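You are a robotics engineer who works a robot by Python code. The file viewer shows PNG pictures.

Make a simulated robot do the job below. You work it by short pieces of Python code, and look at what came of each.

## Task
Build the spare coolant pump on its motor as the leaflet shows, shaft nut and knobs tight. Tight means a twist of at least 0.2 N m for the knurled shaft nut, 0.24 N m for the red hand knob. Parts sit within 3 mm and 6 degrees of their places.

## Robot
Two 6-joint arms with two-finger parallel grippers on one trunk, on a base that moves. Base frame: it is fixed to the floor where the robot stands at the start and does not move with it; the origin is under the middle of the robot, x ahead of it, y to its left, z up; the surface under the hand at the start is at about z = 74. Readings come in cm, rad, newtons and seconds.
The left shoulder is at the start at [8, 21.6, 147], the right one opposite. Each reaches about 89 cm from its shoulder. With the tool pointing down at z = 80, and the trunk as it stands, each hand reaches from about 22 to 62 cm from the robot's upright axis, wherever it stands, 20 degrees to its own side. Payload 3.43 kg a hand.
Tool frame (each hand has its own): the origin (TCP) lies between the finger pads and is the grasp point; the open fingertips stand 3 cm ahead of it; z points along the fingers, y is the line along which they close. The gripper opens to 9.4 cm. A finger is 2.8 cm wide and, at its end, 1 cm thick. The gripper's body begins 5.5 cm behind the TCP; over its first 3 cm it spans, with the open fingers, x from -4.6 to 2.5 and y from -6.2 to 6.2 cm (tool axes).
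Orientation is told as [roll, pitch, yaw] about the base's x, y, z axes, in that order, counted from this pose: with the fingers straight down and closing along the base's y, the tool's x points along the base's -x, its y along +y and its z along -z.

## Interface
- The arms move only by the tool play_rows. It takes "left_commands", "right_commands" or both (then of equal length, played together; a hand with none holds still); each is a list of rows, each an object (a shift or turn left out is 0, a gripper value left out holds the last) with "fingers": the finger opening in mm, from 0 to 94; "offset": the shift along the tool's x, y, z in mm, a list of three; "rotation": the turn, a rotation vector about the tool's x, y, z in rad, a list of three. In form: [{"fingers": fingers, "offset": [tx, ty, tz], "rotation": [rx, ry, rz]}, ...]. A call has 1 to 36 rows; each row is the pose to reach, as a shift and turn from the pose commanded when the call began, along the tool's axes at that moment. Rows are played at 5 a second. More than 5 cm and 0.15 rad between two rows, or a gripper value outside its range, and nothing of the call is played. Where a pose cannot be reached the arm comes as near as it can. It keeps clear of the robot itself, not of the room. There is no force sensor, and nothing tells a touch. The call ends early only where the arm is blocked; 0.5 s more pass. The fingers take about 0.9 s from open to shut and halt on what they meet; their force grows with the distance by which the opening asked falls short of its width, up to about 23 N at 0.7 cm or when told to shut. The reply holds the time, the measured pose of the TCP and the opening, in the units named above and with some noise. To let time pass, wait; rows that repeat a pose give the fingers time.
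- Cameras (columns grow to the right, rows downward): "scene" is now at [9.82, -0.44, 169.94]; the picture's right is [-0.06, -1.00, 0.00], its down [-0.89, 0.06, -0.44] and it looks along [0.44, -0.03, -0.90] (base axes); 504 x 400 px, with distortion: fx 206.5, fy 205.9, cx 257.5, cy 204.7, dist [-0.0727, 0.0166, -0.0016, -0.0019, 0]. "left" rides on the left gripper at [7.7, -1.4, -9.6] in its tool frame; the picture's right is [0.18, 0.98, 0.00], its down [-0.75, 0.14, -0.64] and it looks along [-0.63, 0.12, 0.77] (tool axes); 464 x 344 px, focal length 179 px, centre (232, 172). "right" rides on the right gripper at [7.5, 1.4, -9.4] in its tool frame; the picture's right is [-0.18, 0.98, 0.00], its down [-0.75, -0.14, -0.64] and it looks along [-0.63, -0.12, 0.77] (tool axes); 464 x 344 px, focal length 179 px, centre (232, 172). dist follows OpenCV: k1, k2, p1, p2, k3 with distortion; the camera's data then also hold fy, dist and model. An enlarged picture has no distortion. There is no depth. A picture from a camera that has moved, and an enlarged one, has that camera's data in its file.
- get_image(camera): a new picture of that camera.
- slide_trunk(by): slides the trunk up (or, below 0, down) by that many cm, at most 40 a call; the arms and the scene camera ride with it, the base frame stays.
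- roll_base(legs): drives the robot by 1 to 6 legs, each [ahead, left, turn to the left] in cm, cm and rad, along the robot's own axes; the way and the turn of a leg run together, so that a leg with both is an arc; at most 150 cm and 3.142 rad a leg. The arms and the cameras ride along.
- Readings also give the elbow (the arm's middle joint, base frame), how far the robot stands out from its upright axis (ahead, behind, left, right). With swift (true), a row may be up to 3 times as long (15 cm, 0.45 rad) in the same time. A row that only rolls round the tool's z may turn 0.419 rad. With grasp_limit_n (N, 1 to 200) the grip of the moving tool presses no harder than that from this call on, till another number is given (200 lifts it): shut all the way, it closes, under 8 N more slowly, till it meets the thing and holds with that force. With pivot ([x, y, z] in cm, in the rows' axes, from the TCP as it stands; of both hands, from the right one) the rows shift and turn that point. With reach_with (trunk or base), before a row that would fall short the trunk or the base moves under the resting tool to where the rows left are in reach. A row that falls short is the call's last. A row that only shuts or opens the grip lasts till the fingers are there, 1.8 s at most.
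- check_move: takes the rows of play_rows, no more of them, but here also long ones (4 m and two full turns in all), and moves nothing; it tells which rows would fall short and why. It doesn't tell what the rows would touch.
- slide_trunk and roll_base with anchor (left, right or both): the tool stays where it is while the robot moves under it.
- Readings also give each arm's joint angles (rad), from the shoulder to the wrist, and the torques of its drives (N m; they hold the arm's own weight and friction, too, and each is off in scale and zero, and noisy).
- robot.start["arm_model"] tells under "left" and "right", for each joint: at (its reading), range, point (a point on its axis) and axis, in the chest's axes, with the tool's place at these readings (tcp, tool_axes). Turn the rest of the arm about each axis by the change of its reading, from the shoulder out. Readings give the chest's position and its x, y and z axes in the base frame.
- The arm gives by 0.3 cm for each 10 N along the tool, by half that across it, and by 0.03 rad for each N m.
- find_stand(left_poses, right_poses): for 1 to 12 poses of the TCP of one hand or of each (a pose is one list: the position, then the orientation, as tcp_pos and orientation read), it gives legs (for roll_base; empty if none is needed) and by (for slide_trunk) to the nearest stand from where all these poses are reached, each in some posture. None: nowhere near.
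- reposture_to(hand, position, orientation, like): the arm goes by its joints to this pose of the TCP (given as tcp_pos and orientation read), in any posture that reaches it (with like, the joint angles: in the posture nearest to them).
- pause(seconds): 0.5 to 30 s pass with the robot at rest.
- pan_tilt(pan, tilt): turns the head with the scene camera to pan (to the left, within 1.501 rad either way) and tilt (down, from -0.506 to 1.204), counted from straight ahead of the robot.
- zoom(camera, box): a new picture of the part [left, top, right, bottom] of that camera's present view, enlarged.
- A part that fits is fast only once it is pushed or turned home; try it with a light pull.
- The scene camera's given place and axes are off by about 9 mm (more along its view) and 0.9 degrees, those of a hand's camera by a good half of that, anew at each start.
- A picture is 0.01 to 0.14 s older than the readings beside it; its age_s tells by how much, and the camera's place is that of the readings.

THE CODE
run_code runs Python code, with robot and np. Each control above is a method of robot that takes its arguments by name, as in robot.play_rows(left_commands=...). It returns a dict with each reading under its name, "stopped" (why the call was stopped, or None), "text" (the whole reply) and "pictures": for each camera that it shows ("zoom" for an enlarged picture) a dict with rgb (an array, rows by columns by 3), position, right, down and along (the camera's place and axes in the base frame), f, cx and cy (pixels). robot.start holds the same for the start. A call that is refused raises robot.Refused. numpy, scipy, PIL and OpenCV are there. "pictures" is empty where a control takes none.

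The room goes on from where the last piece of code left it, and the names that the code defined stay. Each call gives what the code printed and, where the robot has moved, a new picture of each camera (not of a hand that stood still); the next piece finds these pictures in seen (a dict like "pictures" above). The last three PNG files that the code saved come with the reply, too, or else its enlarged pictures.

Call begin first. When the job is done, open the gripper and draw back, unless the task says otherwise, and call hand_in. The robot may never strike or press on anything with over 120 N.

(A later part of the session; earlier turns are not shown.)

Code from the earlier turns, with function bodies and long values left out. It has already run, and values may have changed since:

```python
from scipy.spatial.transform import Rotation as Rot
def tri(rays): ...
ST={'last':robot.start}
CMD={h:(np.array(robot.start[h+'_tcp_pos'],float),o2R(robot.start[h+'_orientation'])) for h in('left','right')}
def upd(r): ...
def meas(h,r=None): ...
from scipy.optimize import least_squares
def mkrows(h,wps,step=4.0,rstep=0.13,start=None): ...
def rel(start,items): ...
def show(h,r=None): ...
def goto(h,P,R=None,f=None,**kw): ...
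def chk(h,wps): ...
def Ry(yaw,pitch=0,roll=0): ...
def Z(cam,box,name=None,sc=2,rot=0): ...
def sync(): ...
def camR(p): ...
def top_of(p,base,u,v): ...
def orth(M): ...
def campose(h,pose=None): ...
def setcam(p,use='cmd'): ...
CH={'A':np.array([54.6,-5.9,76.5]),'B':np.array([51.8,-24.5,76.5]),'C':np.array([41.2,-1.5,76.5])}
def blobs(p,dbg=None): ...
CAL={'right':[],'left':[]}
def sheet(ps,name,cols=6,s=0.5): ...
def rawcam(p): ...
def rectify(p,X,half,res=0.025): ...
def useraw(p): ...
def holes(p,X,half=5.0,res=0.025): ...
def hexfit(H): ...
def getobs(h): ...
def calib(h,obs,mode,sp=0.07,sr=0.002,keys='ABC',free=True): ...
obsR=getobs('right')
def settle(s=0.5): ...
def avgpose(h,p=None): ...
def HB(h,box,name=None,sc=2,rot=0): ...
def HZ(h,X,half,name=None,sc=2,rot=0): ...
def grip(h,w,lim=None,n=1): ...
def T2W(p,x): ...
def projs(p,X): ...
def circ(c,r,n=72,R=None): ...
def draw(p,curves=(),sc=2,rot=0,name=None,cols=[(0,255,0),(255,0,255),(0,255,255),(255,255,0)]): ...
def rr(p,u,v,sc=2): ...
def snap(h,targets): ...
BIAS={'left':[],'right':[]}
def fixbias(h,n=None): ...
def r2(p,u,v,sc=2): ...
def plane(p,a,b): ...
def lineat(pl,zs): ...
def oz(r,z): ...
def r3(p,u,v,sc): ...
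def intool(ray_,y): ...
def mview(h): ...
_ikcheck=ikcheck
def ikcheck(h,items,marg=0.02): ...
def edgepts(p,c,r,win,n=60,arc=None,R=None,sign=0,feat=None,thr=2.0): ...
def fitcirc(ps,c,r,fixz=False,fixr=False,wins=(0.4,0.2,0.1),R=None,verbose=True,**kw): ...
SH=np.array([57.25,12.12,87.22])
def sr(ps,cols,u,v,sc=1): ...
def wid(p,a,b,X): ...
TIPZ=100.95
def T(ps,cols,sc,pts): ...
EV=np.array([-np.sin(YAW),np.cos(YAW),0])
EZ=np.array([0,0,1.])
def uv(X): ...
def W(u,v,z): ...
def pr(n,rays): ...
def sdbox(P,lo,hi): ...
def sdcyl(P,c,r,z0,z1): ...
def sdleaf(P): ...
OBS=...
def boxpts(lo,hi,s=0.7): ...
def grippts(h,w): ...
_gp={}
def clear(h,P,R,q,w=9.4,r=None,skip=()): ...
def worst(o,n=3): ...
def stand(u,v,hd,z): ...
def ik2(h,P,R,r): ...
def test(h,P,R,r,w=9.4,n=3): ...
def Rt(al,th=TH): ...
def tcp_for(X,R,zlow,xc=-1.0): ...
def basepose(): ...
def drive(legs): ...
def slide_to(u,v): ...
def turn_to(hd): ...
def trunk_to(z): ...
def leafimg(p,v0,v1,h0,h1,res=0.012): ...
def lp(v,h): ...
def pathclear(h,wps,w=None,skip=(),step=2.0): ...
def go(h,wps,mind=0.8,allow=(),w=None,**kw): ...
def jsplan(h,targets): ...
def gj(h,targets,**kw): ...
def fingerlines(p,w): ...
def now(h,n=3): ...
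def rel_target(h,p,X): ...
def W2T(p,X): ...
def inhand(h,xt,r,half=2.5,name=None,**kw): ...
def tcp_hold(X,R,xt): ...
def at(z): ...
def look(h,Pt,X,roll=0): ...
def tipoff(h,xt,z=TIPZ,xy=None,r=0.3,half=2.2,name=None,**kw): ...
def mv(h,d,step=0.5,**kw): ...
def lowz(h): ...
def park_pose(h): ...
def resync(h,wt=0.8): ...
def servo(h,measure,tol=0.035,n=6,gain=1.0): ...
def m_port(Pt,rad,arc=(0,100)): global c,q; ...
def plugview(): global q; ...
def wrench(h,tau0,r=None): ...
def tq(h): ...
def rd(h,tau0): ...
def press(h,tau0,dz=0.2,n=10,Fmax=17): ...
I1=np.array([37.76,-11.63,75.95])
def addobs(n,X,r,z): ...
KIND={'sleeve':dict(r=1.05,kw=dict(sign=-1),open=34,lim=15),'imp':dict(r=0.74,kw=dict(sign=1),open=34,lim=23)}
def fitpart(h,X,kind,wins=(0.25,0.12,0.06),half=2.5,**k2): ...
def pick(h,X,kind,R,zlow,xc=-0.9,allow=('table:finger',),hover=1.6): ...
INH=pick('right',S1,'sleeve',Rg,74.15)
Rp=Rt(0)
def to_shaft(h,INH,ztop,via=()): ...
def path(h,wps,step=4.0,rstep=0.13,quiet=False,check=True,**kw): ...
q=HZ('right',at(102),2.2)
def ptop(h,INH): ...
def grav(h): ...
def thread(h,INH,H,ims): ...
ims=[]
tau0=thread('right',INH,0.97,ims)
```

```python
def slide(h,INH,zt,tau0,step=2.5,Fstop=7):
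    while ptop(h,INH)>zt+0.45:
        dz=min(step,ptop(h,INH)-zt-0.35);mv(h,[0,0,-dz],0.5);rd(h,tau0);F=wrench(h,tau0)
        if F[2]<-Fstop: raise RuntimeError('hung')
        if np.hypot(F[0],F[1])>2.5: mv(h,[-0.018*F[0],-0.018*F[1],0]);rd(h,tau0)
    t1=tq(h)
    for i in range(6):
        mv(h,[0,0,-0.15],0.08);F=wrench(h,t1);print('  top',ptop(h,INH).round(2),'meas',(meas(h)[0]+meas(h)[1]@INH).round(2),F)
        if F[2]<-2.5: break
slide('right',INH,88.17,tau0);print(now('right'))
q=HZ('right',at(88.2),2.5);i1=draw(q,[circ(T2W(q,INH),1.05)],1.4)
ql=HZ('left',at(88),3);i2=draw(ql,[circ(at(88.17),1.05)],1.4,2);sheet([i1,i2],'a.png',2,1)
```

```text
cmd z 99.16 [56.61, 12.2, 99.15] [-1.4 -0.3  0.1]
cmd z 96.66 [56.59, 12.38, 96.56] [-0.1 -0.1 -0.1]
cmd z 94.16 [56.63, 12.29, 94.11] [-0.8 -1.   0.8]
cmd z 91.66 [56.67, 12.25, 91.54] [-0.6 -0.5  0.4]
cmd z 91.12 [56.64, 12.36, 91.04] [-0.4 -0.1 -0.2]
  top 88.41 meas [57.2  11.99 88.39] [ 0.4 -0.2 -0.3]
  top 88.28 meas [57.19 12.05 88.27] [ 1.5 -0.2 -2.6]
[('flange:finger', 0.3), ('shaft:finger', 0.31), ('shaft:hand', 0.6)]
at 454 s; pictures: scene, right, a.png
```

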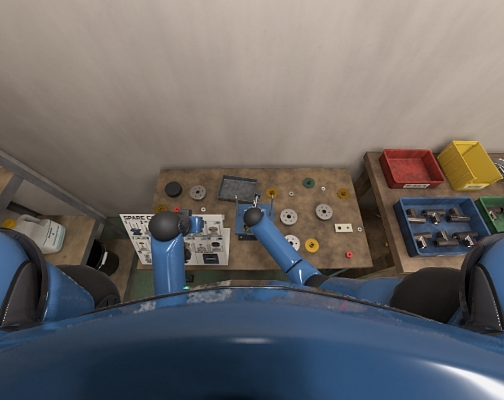

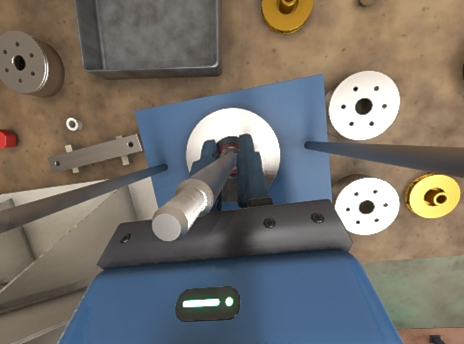

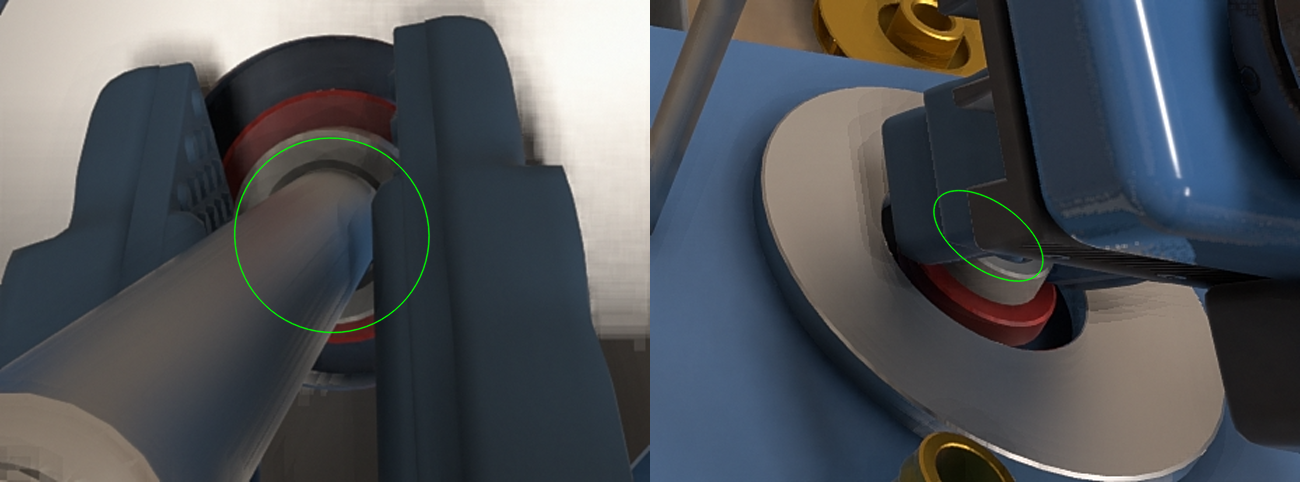

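```python
def leave(h,w=34,zt=106.0):
    grip(h,w);settle()
    go(h,[(CMD[h][0]+[0,0,1.5],None)],step=0.5,mind=-9,quiet=True)
    P=CMD[h][0].copy();P[2]=zt
    go(h,[(P,None)],step=2,mind=0.3);settle()
leave('right')
ql=HZ('left',at(88),3);i1=draw(ql,[circ(at(88.17),1.05)],1.4,2)
q=HZ('right',at(88),3);i2=draw(q,[circ(at(88.17),1.05)],1.4);sheet([i1,i2],'b.png',2,1)
fixbias('right',8)
Rg=Rt(-0.7);del OBS['I1']
go('right',[(W(43,26,107),Rp),(W(40,12,98),Rt(-0.3)),(tcp_for(I1,Rg,83),Rg)],step=3,mind=1.5);settle()
INH=pick('right',I1,'imp',Rg,75.1,allow=())
```

```text
right width 3.42 None
clear [('shaft:hand', 0.6), ('shaft:finger', 1.06), ('rodR:hand', 1.39)]
clear [('shaft:hand', 0.8), ('shaft:finger', 1.06), ('rodR:hand', 1.39)]
right t 458.4 pos [56.36, 12.22, 106.0] ori [-0.002, 0.516, 2.845] w 3.42 q [-0.644, 0.096, 0.0, 1.88, -0.291, -1.543, -2.574] tq [-0.73, 11.82, -0.86, 6.62, -0.47, 0.65, -0.08] stop None
bias right 8 [-0.0716  0.012  -0.0738  0.0027  0.0066 -0.002 ] [0.092 0.076 0.05  0.001 0.001 0.   ]
clear [('shaft:finger', 2.77), ('rodR:finger', 3.22), ('rodL:finger', 4.31)]
right t 462.2 pos [37.56, -11.53, 85.98] ori [-0.003, 0.523, 2.151] w 3.42 q [-0.04, -0.33, 0.0, 1.665, -0.407, -0.96, -2.257] tq [0.11, 2.41, -0.81, 6.81, -0.54, 0.57, -0.18] stop None
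c [ 37.676 -11.603  75.95 ] r 0.679 n 58 mad 0.01 inl 0.97
Traceback (most recent call last):
  File "code88", line 13, in <module>
    INH=pick('right',I1,'imp',Rg,75.1,allow=())
  File "code82", line 16, in pick
    c,q=fitpart(h,X,kind,wins=(0.3,0.15,0.06))
        ~~~~~~~^^^^^^^^^^^^^^^^^^^^^^^^^^^^^^^
  File "code82", line 12, in fitpart
    draw(q,[circ(c,r)],2,0,'fail.png');raise RuntimeError('bad fit')
                                       ^^^^^^^^^^^^^^^^^^^^^^^^^^^^^
RuntimeError: bad fit
at 463 s; pictures: scene, right, b.png, fail.png
```

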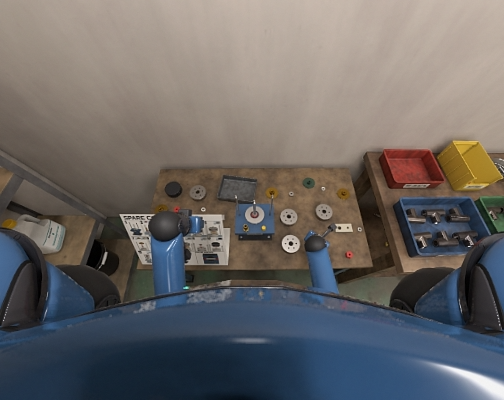

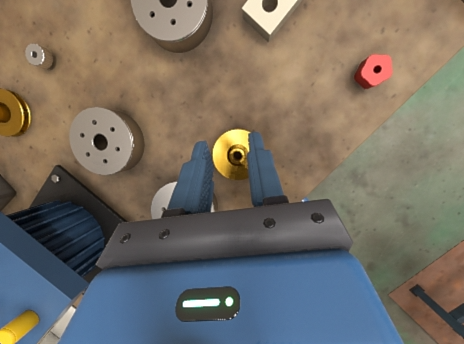

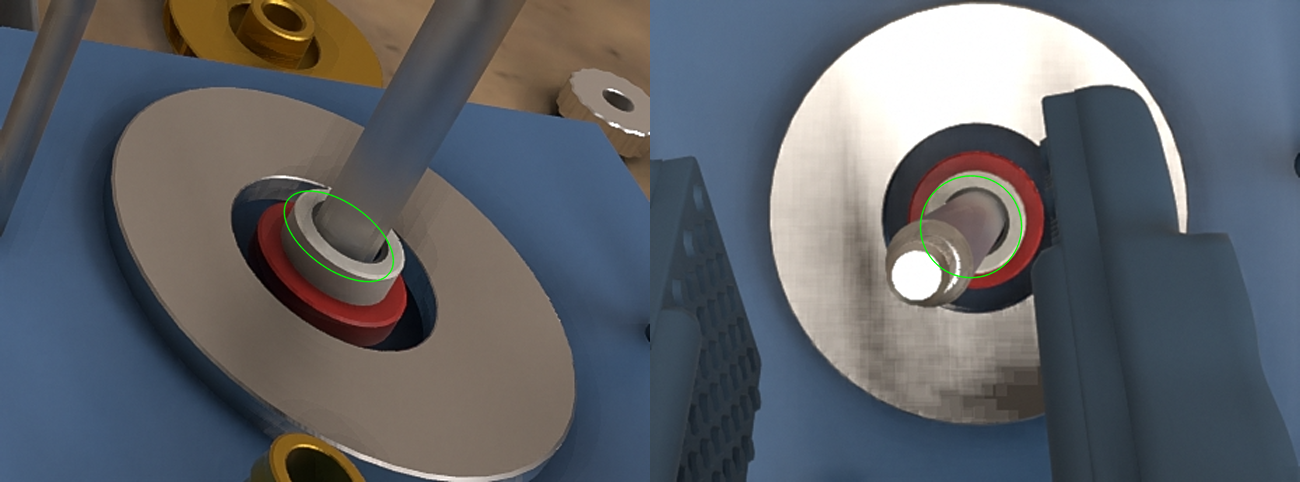

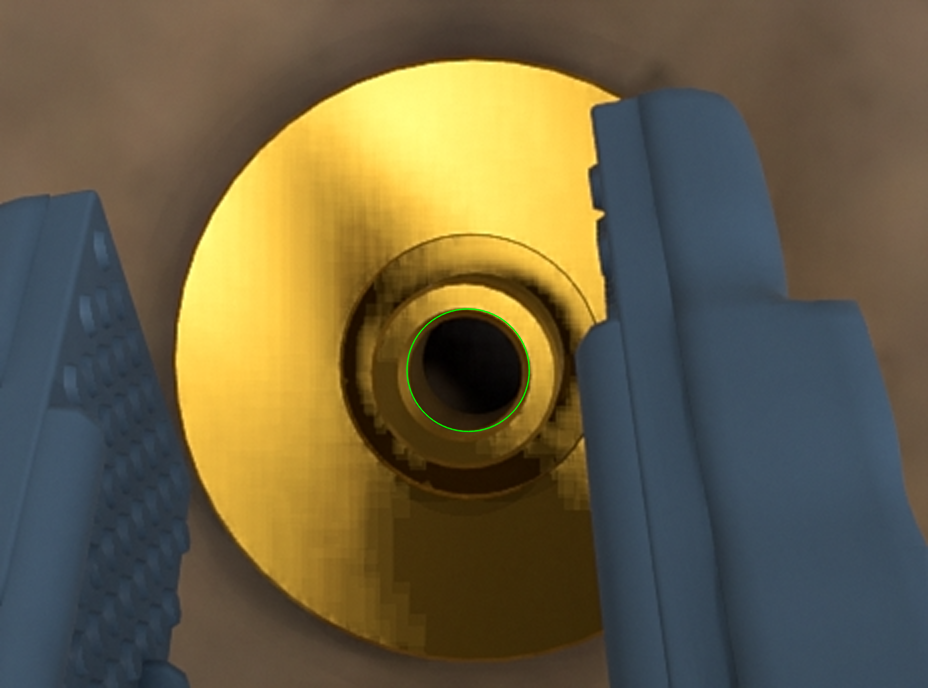

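```python
KIND['imp']=dict(r=3.45,kw=dict(feat=[0,1,-1.4],sign=-1),open=34,lim=23,half=4.2)
KIND['sleeve']['half']=2.5
def fitpart(h,X,kind,wins=(0.25,0.12,0.06),**k2):
    K=KIND[kind];q=HZ(h,X,K['half']);kw=dict(K['kw']);kw.update(k2)
    c,r=fitcirc([q],X,K['r'],fixz=True,wins=wins,**kw)
    if abs(r-K['r'])>0.07 or np.linalg.norm(c-X)>0.6 or len(edgepts(q,c,r,0.06,**kw))<15: 
        draw(q,[circ(c,r)],2,0,'fail.png');raise RuntimeError('bad fit')
    return c,q
def pick(h,X,kind,R,zlow,xc=-0.9,allow=('table:finger',),zh=76.7):
    K=KIND[kind];ims=[]
    c,q=fitpart(h,X,kind,wins=(0.4,0.2,0.1,0.06))
    go(h,[(tcp_for(rel_target(h,q,c),R,zh,xc),R)],step=1.2,allow=allow);settle()
    c,q=fitpart(h,c,kind);ims.append(draw(q,[circ(c,K['r'])],1.2))
    Xc=rel_target(h,q,c);dz=CMD[h][0][2]-q['avg'][0][2]
    go(h,[(tcp_for(Xc,R,zlow+dz,xc),R)],step=0.5,allow=allow);settle()
    c,q=fitpart(h,c,kind);x=W2T(q,c);print('before close',x.round(2),'low',round(lowz(h),2));ims.append(draw(q,[circ(c,K['r'])],1.2))
    if abs(x[1])>0.3: raise RuntimeError('off centre')
    grip(h,0,lim=K['lim']);settle()
    x[1]=0
    mv(h,[0,0,3],0.6)
    q=HZ(h,CMD[h][0]+CMD[h][1]@x,K['half'])
    c,r=fitcirc([q],T2W(q,x),K['r'],fixz=True,wins=(0.2,0.1,0.05),**K['kw']);x2=W2T(q,c);print('in hand',x2.round(3),'shift',(x2-x).round(3));ims.append(draw(q,[circ(c,r)],1.2))
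    sheet(ims,'a.png',2,1)
    return x2
I1=np.array([37.72,-11.62,74.93])
INH=pick('right',I1,'imp',Rg,75.12,allow=(),zh=77.5)
```

```text
c [ 37.689 -11.542  74.93 ] r 3.493 n 39 mad 0.002 inl 1.0
clear [('table:finger', 3.5), ('chC:finger', 3.69), ('chC:hand', 7.09)]
right t 464.2 pos [37.3, -10.82, 80.71] ori [-0.003, 0.524, 2.153] w 3.42 q [-0.066, -0.276, 0.0, 1.438, -0.478, -0.815, -2.133] tq [-0.05, 2.89, -0.89, 6.36, -0.34, 0.37, -0.18] stop None
c [ 37.661 -11.592  74.93 ] r 3.48 n 38 mad 0.004 inl 1.0
clear [('table:finger', 1.26), ('chC:finger', 2.49), ('chC:hand', 4.98)]
right t 466.1 pos [37.27, -11.07, 78.48] ori [-0.002, 0.524, 2.153] w 3.42 q [-0.054, -0.241, 0.0, 1.333, -0.506, -0.75, -2.1] tq [0.04, 4.3, -0.8, 5.66, -0.5, 0.51, -0.09] stop None
c [ 37.708 -11.613  74.93 ] r 3.463 n 36 mad 0.003 inl 1.0
before close [-1.2  -0.01  3.49] low 75.23
right width 2.04 None
c [ 37.593 -11.641  77.94 ] r 3.475 n 39 mad 0.002 inl 1.0
in hand [-1.205  0.012  3.491] shift [-0.004  0.012 -0.002]
at 470 s; pictures: scene, right, a.png
```

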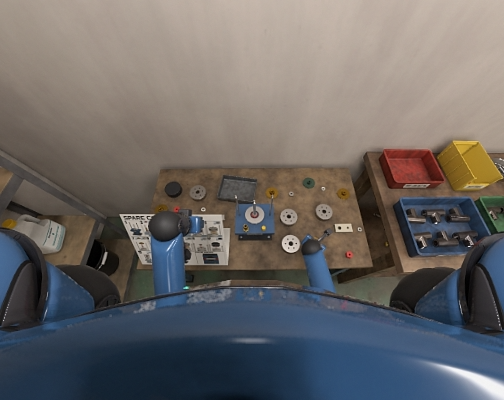

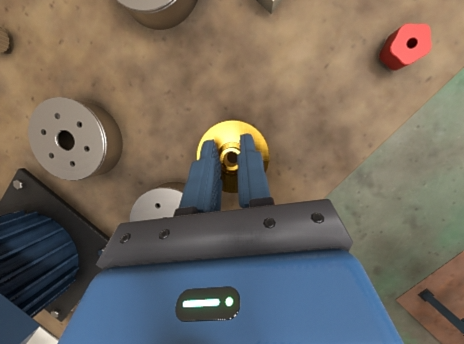

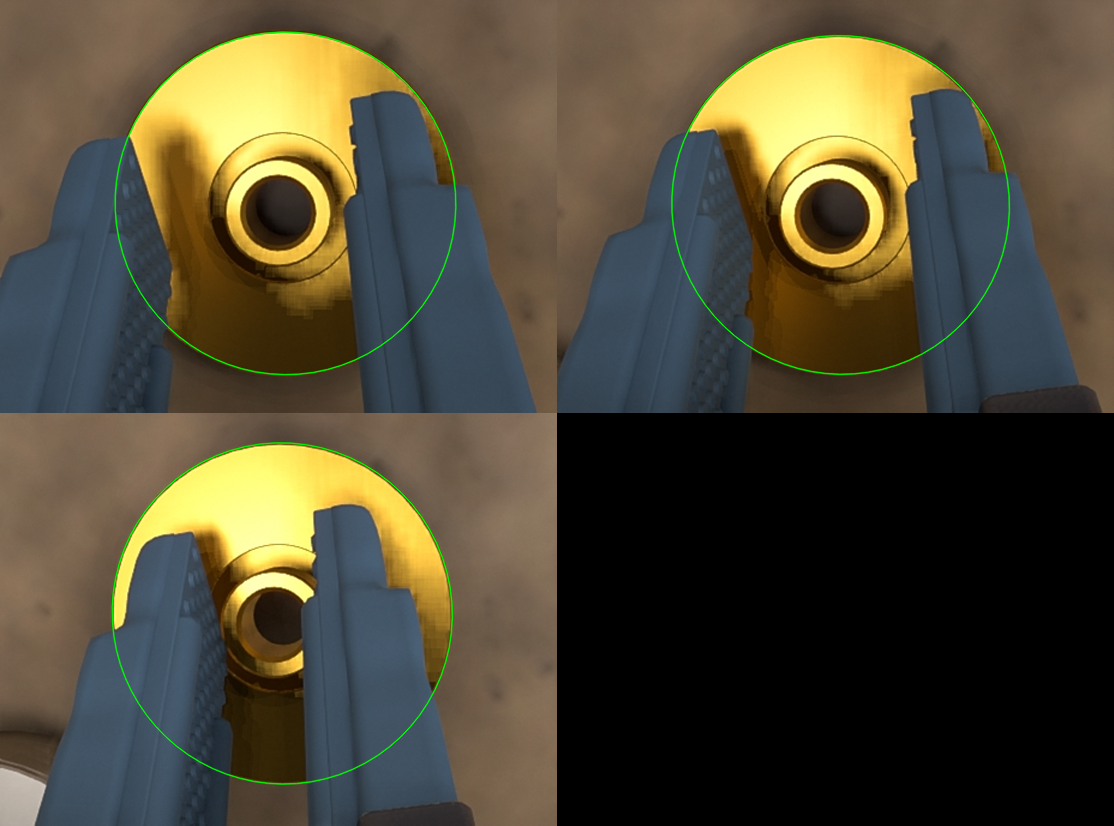

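```python
UPT=Rp.T@EZ
RIM=INH.copy();INH=RIM+1.02*UPT
to_shaft('right',INH,103.8,via=[(CMD['right'][0]+[0,0,8],None),(W(39,12,100),Rt(-0.3)),(W(41,26,106),Rp)])
q=HZ('right',CMD['right'][0]+Rp@RIM,4.2);c,r=fitcirc([q],T2W(q,RIM),3.47,fixz=True,wins=(0.2,0.1,0.05),**KIND['imp']['kw']);print(W2T(q,c)-RIM)
q=HZ('right',at(102.5),2.2);draw(q,[circ(at(TIPZ),0.3),circ(T2W(q,INH),1.05)],2,0,'a.png');print(np.array(BIAS['right'][-4:]).round(3))
```

```text
clear [('shaft:finger', 2.22), ('rodL:finger', 4.1), ('rodR:finger', 4.12)]
right t 474.8 pos [56.52, 12.24, 106.42] ori [0.003, 0.53, 2.846] w 2.07 q [-0.646, 0.098, 0.0, 1.892, -0.304, -1.548, -2.578] tq [-0.68, 11.46, -0.77, 7.7, -0.54, 0.82, -0.09] stop None
c [ 57.237  12.032 102.819] r 3.473 n 40 mad 0.002 inl 1.0
[0.00340723 0.00475951 0.00199679]
[[ 0.084 -0.082 -0.088  0.001 -0.002  0.007]
 [ 0.076 -0.129 -0.082  0.001 -0.002  0.007]
 [ 0.066 -0.199  0.048  0.    -0.001 -0.003]
 [-0.052 -0.115  0.014 -0.004 -0.005 -0.003]]
at 475 s; pictures: scene, right, a.png
```

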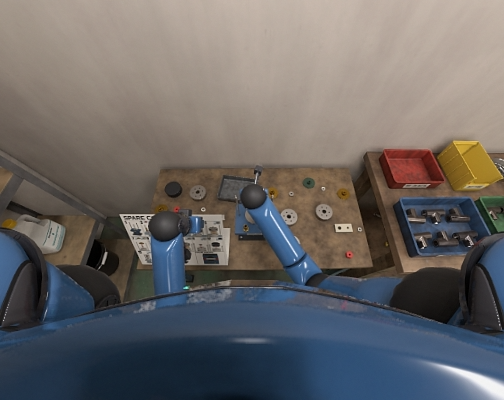

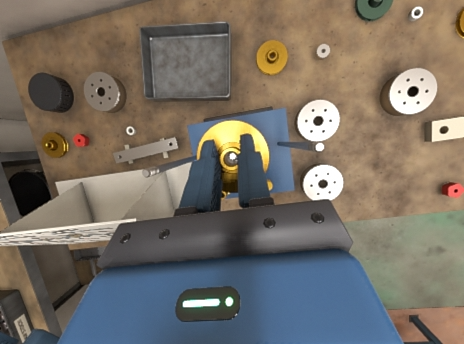

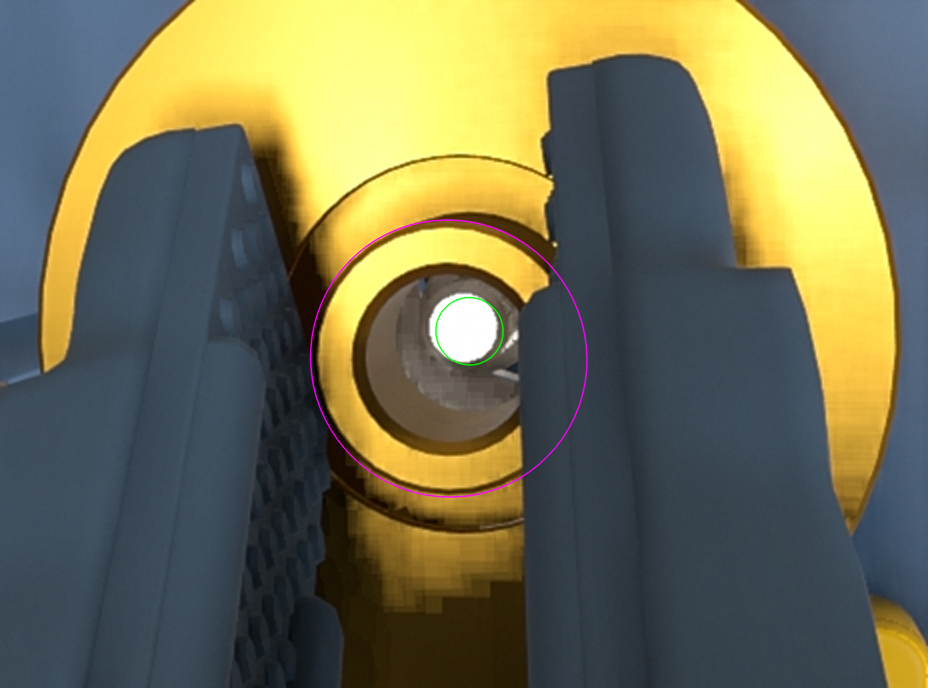

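```python
ims=[]
tau0=thread('right',INH,1.97,ims)
slide('right',INH,90.2,tau0);print(now('right'))
ql=HZ('left',at(89),4.5);ims.append(draw(ql,[],1.2,2));sheet(ims,'a.png',2,1)
```

```text
c [ 57.293  12.175 100.95 ] r 0.304 n 60 mad 0.002 inl 1.0
target - part [ 0.06   0.134 -2.889]
c [ 57.236  12.062 100.95 ] r 0.301 n 56 mad 0.003 inl 0.98
target - part [-0.107 -0.188 -1.18 ]
cmd z 104.07 [56.7, 12.37, 104.04] [ 0.  -0.1 -0.1]
cmd z 103.62 [56.64, 12.34, 103.63] [ 0.2 -0.1 -0.4]
cmd z 103.17 [56.67, 12.32, 103.05] [ 2.3  1.6 -0.4]
cmd z 102.72 [56.61, 12.37, 102.66] [ 1.1  0.6 -0.5]
c [ 57.31  12.11 100.95] r 0.303 n 60 mad 0.001 inl 1.0
target - part [-0.008 -0.051  0.876]
cmd z 100.22 [56.69, 12.37, 100.26] [0.5 0.3 0.2]
cmd z 97.72 [56.72, 12.45, 97.69] [ 0.  -0.  -0.2]
cmd z 95.22 [56.59, 12.33, 95.21] [0.6 0.1 0.1]
cmd z 93.16 [56.71, 12.3, 93.24] [ 1.4 -0.3 -0.6]
  top 90.29 meas [57.26 12.09 90.22] [-1.   0.   0.8]
  top 90.23 meas [57.26 12.09 90.21] [-1.3  0.3 -0.7]
  top 90.16 meas [57.25 12.1  90.2 ] [-1.   1.1 -5.8]
[('shaft:finger', 0.35), ('shaft:hand', 0.73), ('rodL:hand', 1.52)]
at 493 s; pictures: scene, right, a.png
```

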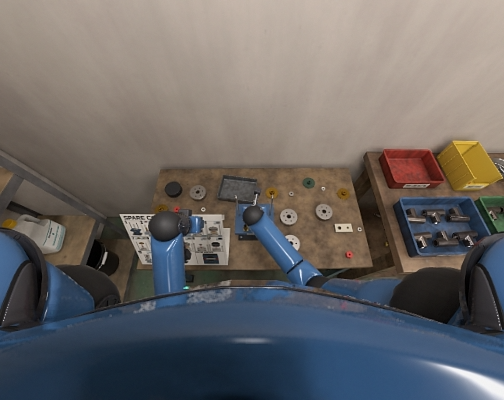

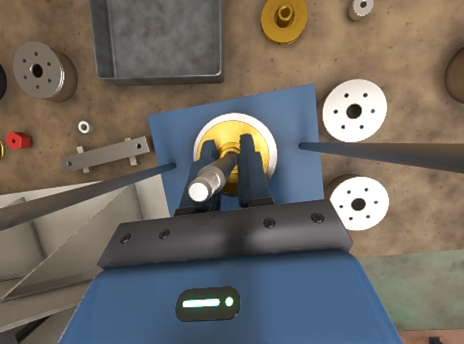

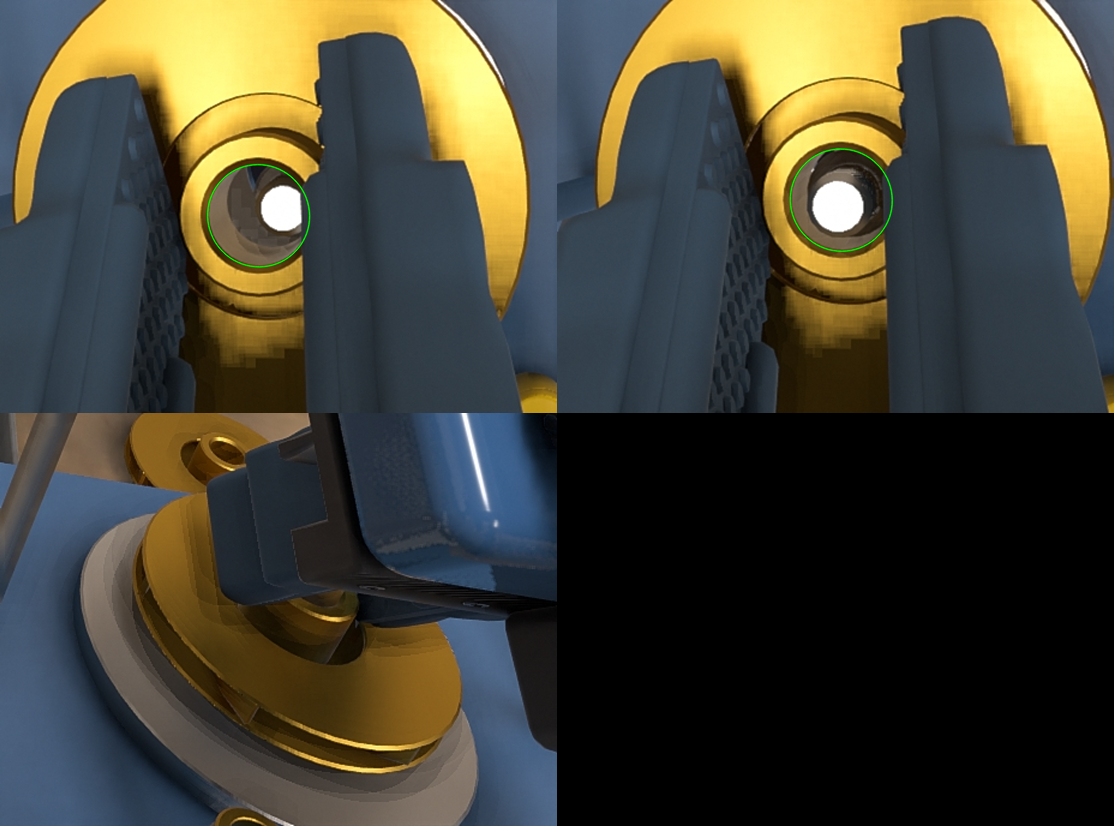

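```python
mv('right',[0,0,0.15]);leave('right')
STACK=[90.2]
OBS['stack']=lambda P:np.minimum(sdcyl(P,uv(SH),3.5,86,STACK[0]-1.0),sdcyl(P,uv(SH),1.06,86,STACK[0]))
ps=[d['B'] for d in CAL['right'] if 'B' in d]
for p in ps:
    p['avg']=(np.mean([p['cmd'][0],p['meas'][0]],0),orth(p['cmd'][1]+p['meas'][1]));setcam(p,'avg')
for p in ps[:4]:
    c,r=fitcirc([p],CH['B'],4.45,fixz=True,wins=(0.3,0.15,0.08),arc=(75,180),sign=-1)
p=ps[1];c,r=fitcirc([p],CH['B'],1.1,fixz=True,wins=(0.2,0.1,0.05),sign=1)
draw(p,[circ(c,r),circ(c,4.4),circ(c-[0,0,.35],4.5),circ(c-[0,0,3],4.5)],2.5,0,'a.png')
t,M,z,C,D=calib('right',obsR,'avg');HANG={k:np.degrees(cc[2]) for k,cc in zip('ABC',C)};print(HANG)
```

```text
right width 3.43 None
clear [('shaft:hand', 0.93), ('shaft:finger', 1.05), ('rodL:hand', 1.52)]
clear [('shaft:finger', 1.05), ('rodL:hand', 1.52), ('rodR:hand', 1.56)]
right t 498.3 pos [56.76, 12.42, 106.02] ori [0.001, 0.533, 2.849] w 3.43 q [-0.648, 0.099, 0.0, 1.874, -0.304, -1.532, -2.571] tq [-0.43, 11.81, -0.84, 6.63, -0.48, 0.61, -0.16] stop None
c [ 52.215 -24.745  76.981] r 4.432 n 35 mad 0.003 inl 1.0
c [ 52.26  -24.741  76.981] r 4.449 n 35 mad 0.006 inl 1.0
c [ 52.281 -24.837  76.981] r 4.45 n 35 mad 0.007 inl 1.0
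c [ 52.217 -24.764  76.981] r 4.45 n 24 mad 0.004 inl 1.0
c [ 52.214 -24.722  76.981] r 1.101 n 58 mad 0.015 inl 1.0
avg dt [ 1.005  0.437 -1.031] dr [ 0.0033 -0.0037 -0.0013] z 76.988 r 2.599 fs 0.0001 rms 0.00012 Dpos [0.029 0.024 0.025] Drot [0.0007 0.0007 0.0009] 
   sd [0.0526 0.0444 0.1397 0.0009 0.0022 0.0027 0.1432 0.0103] [[55.2, -5.74], [52.22, -24.79], [41.36, -1.4]]
{'A': np.float64(3.7072677925122894), 'B': np.float64(3.963151014376726), 'C': np.float64(13.631598385785777)}
at 499 s; pictures: scene, right, a.png
```

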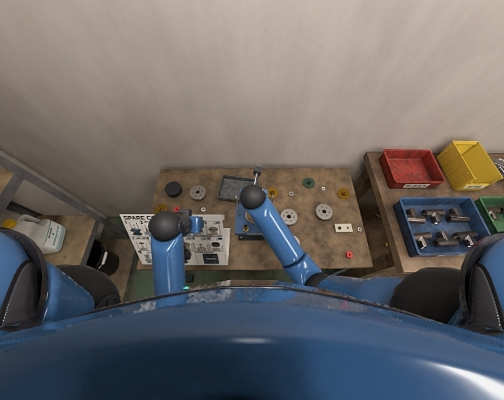

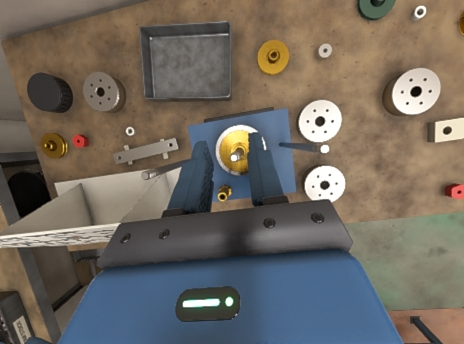

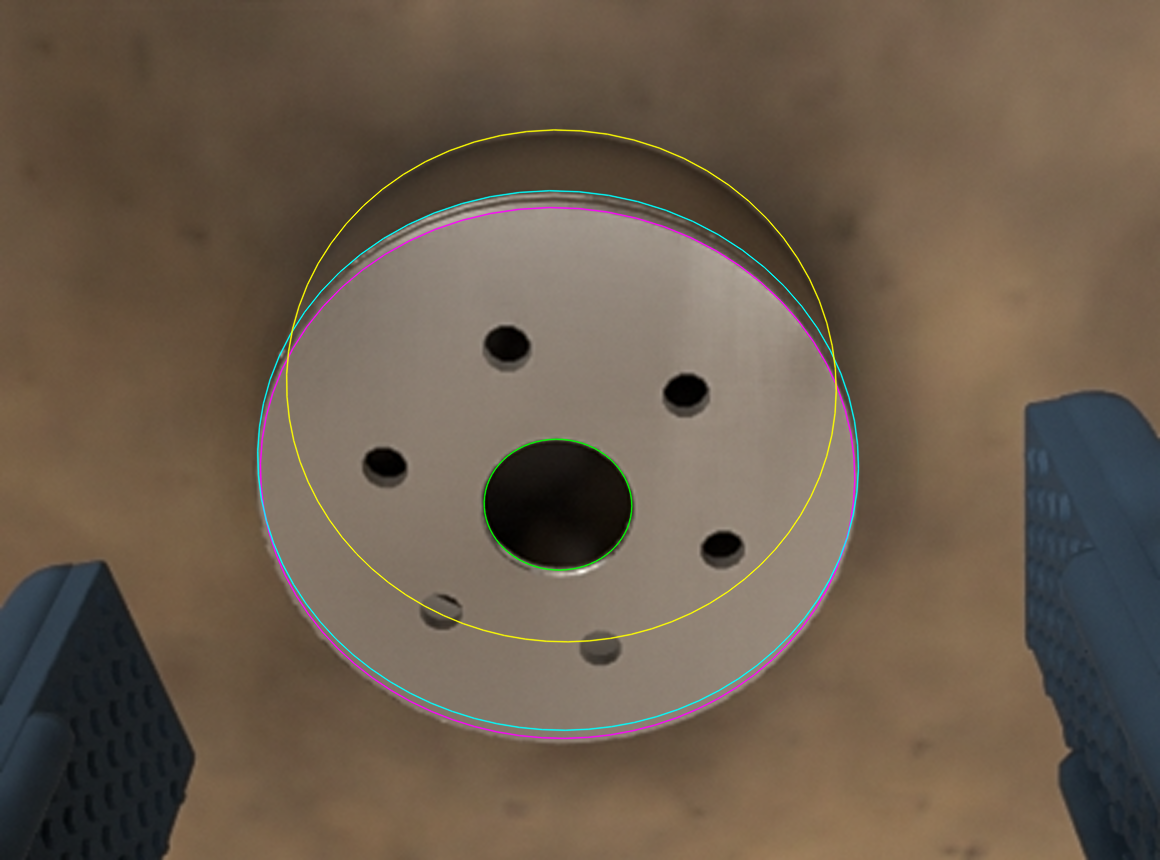

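```python
def grippts(h,w):
    L=[];w=w/2
    for s in(1,-1):
        for lo,hi in(((-1.4,w,0),(1.4,w+1.0,3)),((-1.45,w,-4.3),(1.45,w+1.5,0.1)),((-1.7,w-0.3,-5.6),(1.7,w+1.55,-4.3))):
            B=boxpts(lo,hi,0.4);B[:,1]*=s;L.append(B)
    nf=sum(len(x) for x in L)
    L+=[boxpts((-2.5,-5.8,-10.5),(2.5,5.8,-5.55),0.5),boxpts((-4.6,-2.5,-9.6),(-2.4,2.5,-6.2)),boxpts((-3.5,-3.5,-17),(3.5,3.5,-10.5),1)]
    cy=1.5 if h=='right' else -1.4
    B=boxpts((-1.3,-1.9,-1.3),(1.3,1.9,1.3))@Rot.from_euler('y',0.69).as_matrix().T+[8.3,cy,-11.3];L.append(B)
    L.append(boxpts((3.4,cy-.6,-12.8),(7,cy+.6,-11.4)))
    return np.vstack(L),nf
_gp.clear()
for k,al in(('A',-0.164),('C',0.0),('C',-1.04),('B',-1.207)):
    R=Rt(al);print(k,al);test('right',tcp_for(CH[k],R,75.2,-0.7),R,ST['last'],9.4,4)
test('right',tcp_for(SH,Rp,88.4,-0.7),Rp,ST['last'],9.4,6)
Rg=Rt(-0.164);X0=CH['A']
go('right',[(W(43,26,107),Rp),(W(44,12,100),Rg),(tcp_for(X0,Rg,86,-0.7),Rg)],step=3,mind=1.5);grip('right',94,lim=23,n=3);settle()
def chfit(h,X,half=5.3,name=None):
    q=HZ(h,X,half);H=holes(q,np.array(X,float));b=hexfit(H)
    c,r,ok=b;H=H[ok]
    s=least_squares(lambda x:np.linalg.norm(H[:,:2]-x[:2],axis=1)-x[2],[c[0],c[1],r]);c=np.r_[s.x[:2],X[2]]
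    a=np.degrees(np.angle(np.exp(6j*np.arctan2(H[:,1]-c[1],H[:,0]-c[0])).mean())/6)
    print('chamber',c.round(3),'holes',len(H),'r',s.x[2].round(3),'ang',round(a,1))
    if len(H)<4 or abs(s.x[2]-2.6)>0.06: raise RuntimeError('bad fit')
    return c,q
c,q=chfit('right',X0);draw(q,[circ(c,4.5),circ(c,1.1)]+fingerlines(q,9.4),2,0,'a.png');
```

```text
A -0.164
   [53.61 10.66 78.5 ] [-0.205  0.135  0.     0.929 -0.311 -0.589 -2.578] 0.0 [('chA:finger', 0.2), ('plate:hand', 1.01), ('plate:finger', 1.08), ('table:finger', 1.2)]
C 0.0
   [39.1  10.65 78.5 ] [-0.255 -0.28   0.     1.361 -0.213 -0.579 -2.76 ] 0.0 [('chC:finger', 0.2), ('table:finger', 1.2), ('plate:finger', 1.96), ('plate:hand', 3.54)]
C -1.04
   [39.54 11.42 78.5 ] [-0.542 -0.049  0.     1.149 -0.576 -1.162 -1.331] 0.0 [('plate:hand', -0.46), ('chC:finger', 0.2), ('plate:finger', 0.33), ('table:finger', 1.2)]
B -1.207
   [56.85 -7.74 78.5 ] [ 0.079  0.577  0.     0.218 -0.766 -0.684 -1.459] 1.13 [('chB:finger', 0.2), ('table:finger', 1.2), ('holder:finger', 1.95), ('chB:hand', 5.23)]
   [50.38 28.2  91.7 ] [-0.649  0.068  0.     1.463 -0.332 -1.116 -2.431] 0.0 [('rodR:finger', 0.59), ('rodL:finger', 0.64), ('shaft:hand', 0.9), ('stack:finger', 1.2), ('flange:finger', 1.2), ('rodR:hand', 1.64)]
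clear [('shaft:finger', 2.86), ('rodR:finger', 3.44), ('rodR:hand', 3.63)]
right t 502.1 pos [54.48, -5.37, 89.04] ori [0.004, 0.529, 2.689] w 3.43 q [-0.206, -0.009, 0.0, 1.464, -0.213, -0.965, -2.719] tq [-0.46, 9.09, -0.85, 7.16, -0.28, 0.66, -0.13] stop None
right width 9.42 None
chamber [55.203 -5.691 76.981] holes 6 r 2.606 ang 3.7
at 504 s; pictures: scene, right, a.png
```

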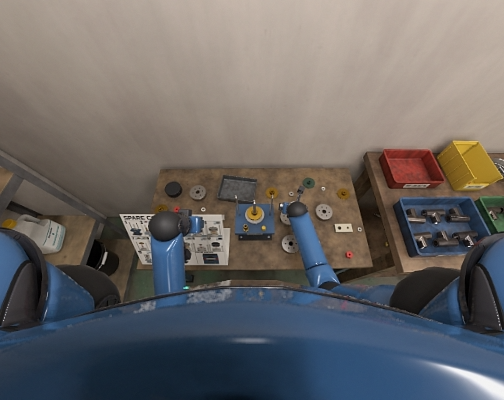

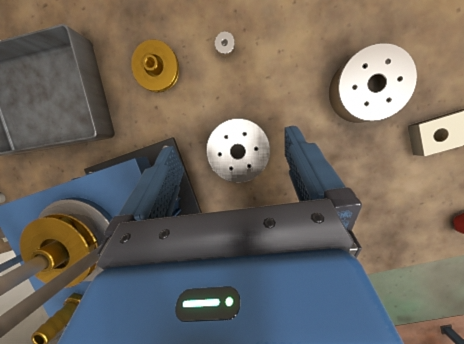

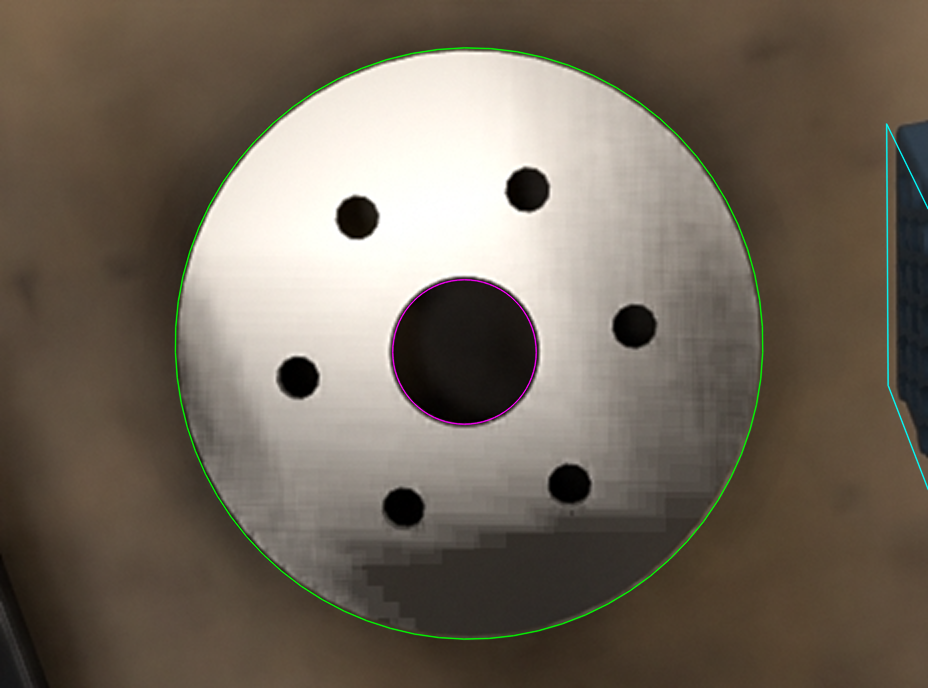

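```python
def pick_big(h,X,R,fit,zlow,xc=-0.7,allow=(),w=9.4):
    c,q=fit(h,X);top=X[2]
    go(h,[(tcp_for(rel_target(h,q,c),R,top+2.0,xc),R)],step=1.5,allow=allow,mind=0.6);settle()
    def err():
        nonlocal c,q
        c,q=fit(h,c);return c-T2W(q,[xc,0,3])
    d=err();mv(h,[d[0],d[1],top+0.45-lowz(h)],0.5)
    for i in range(4):
        d=err();ey=d@R[:,1];print('  err',d.round(2),'across',round(ey,3))
        if abs(ey)<0.07 and np.hypot(d[0],d[1])<0.2: break
        mv(h,[0.7*d[0],0.7*d[1],0])
    t0=tq(h)
    for dz in(0.45,0.4):
        mv(h,[0,0,-dz],0.2);F=wrench(h,t0);d=err();print('  low',lowz(h).round(2),F,'across',round(d@R[:,1],3))
        if F[2]<-3.5: mv(h,[0,0,1.0]);raise RuntimeError('finger on the rim')
    mv(h,[0,0,zlow-lowz(h)],0.3);F=wrench(h,t0);d=err();x=W2T(q,c);print('  low',lowz(h).round(2),F,x.round(2))
    i1=draw(q,[circ(c,4.5)],1.3)
    grip(h,0,lim=200);settle();x[1]=0
    mv(h,[0,0,0.6],0.2);mv(h,[0,0,2.4],0.6)
    c,q=fit(h,CMD[h][0]+CMD[h][1]@x);c,q=fit(h,T2W(q,x));x2=W2T(q,c);print('in hand',x2.round(3),'shift',(x2-x).round(3),wrench(h,t0))
    sheet([i1,draw(q,[circ(c,4.5)],1.3)],'a.png',2,1)
    return x2
INH=pick_big('right',X0,Rg,chfit,75.2,allow=('chA:finger',))
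```

```text
chamber [55.203 -5.691 76.981] holes 6 r 2.607 ang 3.7
clear [('plate:finger', 1.05), ('plate:hand', 1.33), ('chA:finger', 2.0)]
right t 505.6 pos [54.5, -5.32, 82.13] ori [0.004, 0.529, 2.689] w 9.42 q [-0.208, 0.061, 0.0, 1.155, -0.265, -0.733, -2.642] tq [-0.48, 9.65, -0.77, 6.7, -0.24, 0.63, -0.16] stop None
chamber [55.147 -5.751 76.981] holes 4 r 2.603 ang 3.7
chamber [55.165 -5.696 76.981] holes 3 r 2.604 ang 3.7
Traceback (most recent call last):
  File "code94", line 24, in <module>
    INH=pick_big('right',X0,Rg,chfit,75.2,allow=('chA:finger',))
  File "code94", line 10, in pick_big
    d=err();ey=d@R[:,1];print('  err',d.round(2),'across',round(ey,3))
  File "code94", line 7, in err
    c,q=fit(h,c);return c-T2W(q,[xc,0,3])
        ~~~^^^^^
  File "code93", line 25, in chfit
    if len(H)<4 or abs(s.x[2]-2.6)>0.06: raise RuntimeError('bad fit')
                                         ^^^^^^^^^^^^^^^^^^^^^^^^^^^^^
RuntimeError: bad fit
at 508 s; pictures: scene, right, 965_zoom.png, 969_zoom.png, 973_zoom.png
```

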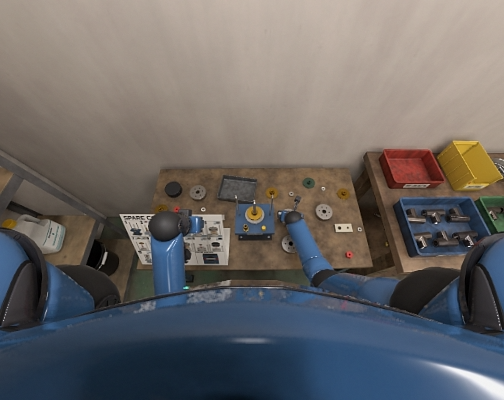

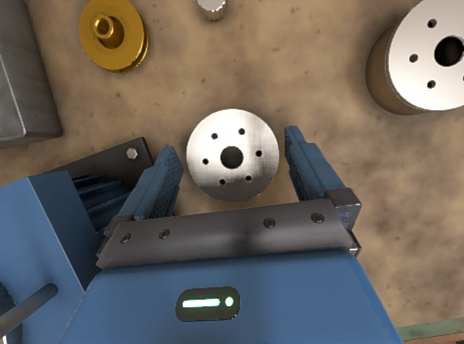

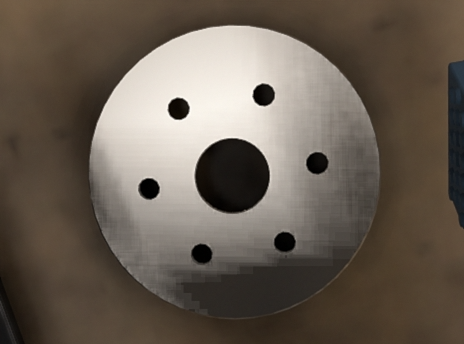

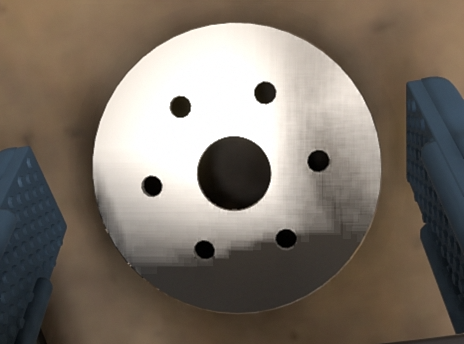

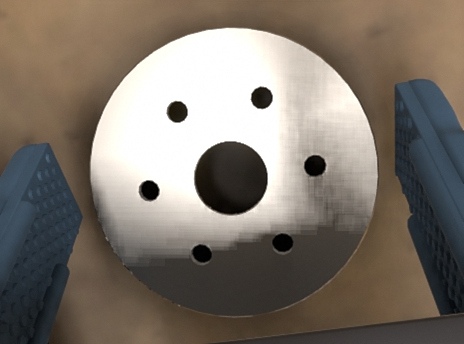

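```python
def chfit(h,X,half=5.3):
    q=HZ(h,X,half)
    c,r=fitcirc([q],X,1.12,fixz=True,wins=(0.35,0.2,0.1,0.06),sign=1,verbose=False)
    c2,r2_=fitcirc([q],c,4.45,fixz=True,wins=(0.15,0.08),sign=0,verbose=False)
    print('chamber',c.round(3),round(r,3),'outer',(c2-c)[:2].round(3),round(r2_,3))
    if abs(r-1.12)>0.06 or np.linalg.norm(c2-c)>0.12: draw(q,[circ(c,r),circ(c2,r2_)],2,0,'fail.png');raise RuntimeError('bad fit')
    return c,q
INH=pick_big('right',X0,Rg,chfit,75.2,allow=('chA:finger',))
```

```text
chamber [55.178 -5.695 76.981] 1.138 outer [ 0.009 -0.001] 4.43
clear [('plate:finger', 1.0), ('plate:hand', 1.28), ('chA:finger', 1.99)]
right t 508.5 pos [54.27, -5.25, 82.31] ori [0.004, 0.529, 2.689] w 9.42 q [-0.209, 0.059, 0.0, 1.161, -0.264, -0.737, -2.642] tq [-0.44, 10.62, -0.9, 6.16, -0.33, 0.76, -0.09] stop None
chamber [55.156 -5.717 76.981] 1.139 outer [ 0.011 -0.002] 4.436
chamber [55.157 -5.716 76.981] 1.14 outer [ 0.008 -0.003] 4.434
  err [-0.02  0.03 -0.83] across -0.02
chamber [55.164 -5.742 76.981] 1.138 outer [ 0.008 -0.001] 4.431
  low 76.98 [ 0.5 -0.3 -0.8] across -0.019
chamber [55.132 -5.736 76.981] 1.141 outer [ 0.009 -0.001] 4.438
  low 76.62 [ 1.3 -0.5 -1.7] across -0.014
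chamber [55.15  -5.778 76.981] 1.141 outer [ 0.009 -0.001] 4.442
  low 75.17 [ 1.9 -0.8 -2.8] [-0.03 -0.02  1.71]
right width 8.86 None
chamber [55.053 -5.62  79.952] 1.155 outer [0.004 0.006] 4.486
chamber [55.055 -5.634 80.042] 1.147 outer [0.006 0.008] 4.459
in hand [-0.031  0.002  1.707] shift [0.003 0.002 0.002] [ 1.  -0.5  2.6]
at 520 s; pictures: scene, right, a.png
```

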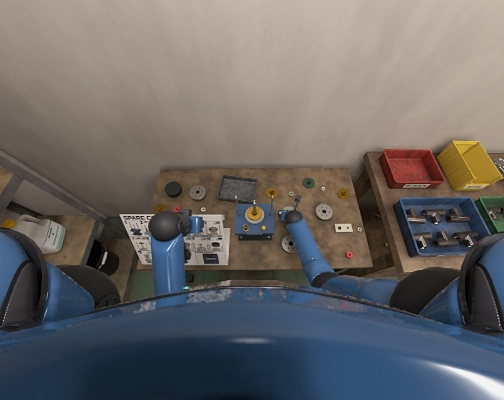

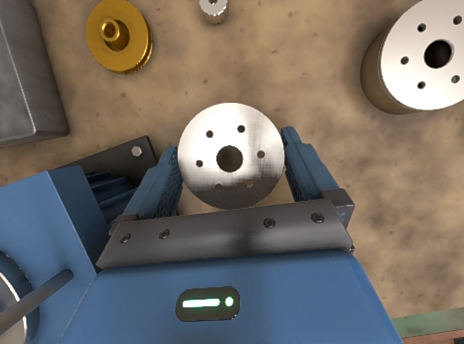

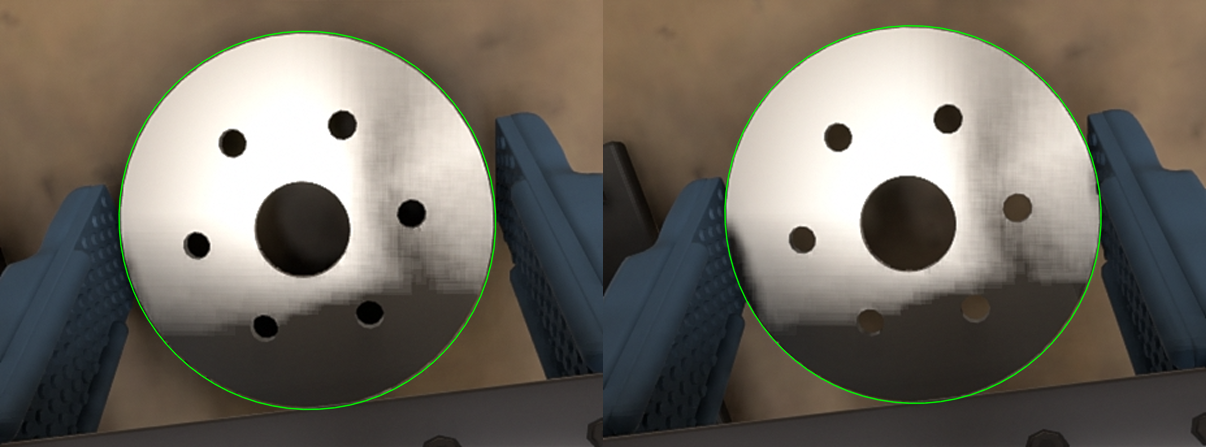

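```python
P=tcp_hold(at(109.6),Rp,INH);P0=CMD['right'][0].copy();P0[2]=104;P0-=2*EV
go('right',[(P0,None),(W(47,12,111.2),Rp),(P,Rp)],step=2.5,mind=1.0);settle()
d,q=tipoff('right',INH,name='b.png')
def down_to(h,INH,z,d=(0,0),step=0.8,mind=0.3):
    go(h,[(CMD[h][0]+[d[0],d[1],z-ptop(h,INH)],None)],step=step,mind=mind,quiet=True);settle()
down_to('right',INH,104.6,0.7*d)
d,q=tipoff('right',INH,name='a.png');tau0=tq('right')
```

```text
clear [('plate:finger', 1.59), ('plate:hand', 1.64), ('rodR:finger', 2.37)]
right t 526.0 pos [56.43, 12.26, 111.1] ori [0.006, 0.525, 2.849] w 8.86 q [-0.648, 0.147, 0.0, 1.986, -0.304, -1.691, -2.621] tq [0.33, 12.81, -0.77, 7.95, -0.53, 1.04, -0.17] stop None
c [ 57.302  12.184 100.95 ] r 0.304 n 60 mad 0.001 inl 1.0
target - part [ 0.061  0.123 -8.586]
clear [('rodL:finger', 1.14), ('rodR:finger', 1.28), ('shaft:finger', 4.35)]
c [ 57.284  12.127 100.95 ] r 0.301 n 60 mad 0.001 inl 1.0
target - part [ 0.016  0.042 -3.608]
at 529 s; pictures: scene, right, b.png, a.png
```

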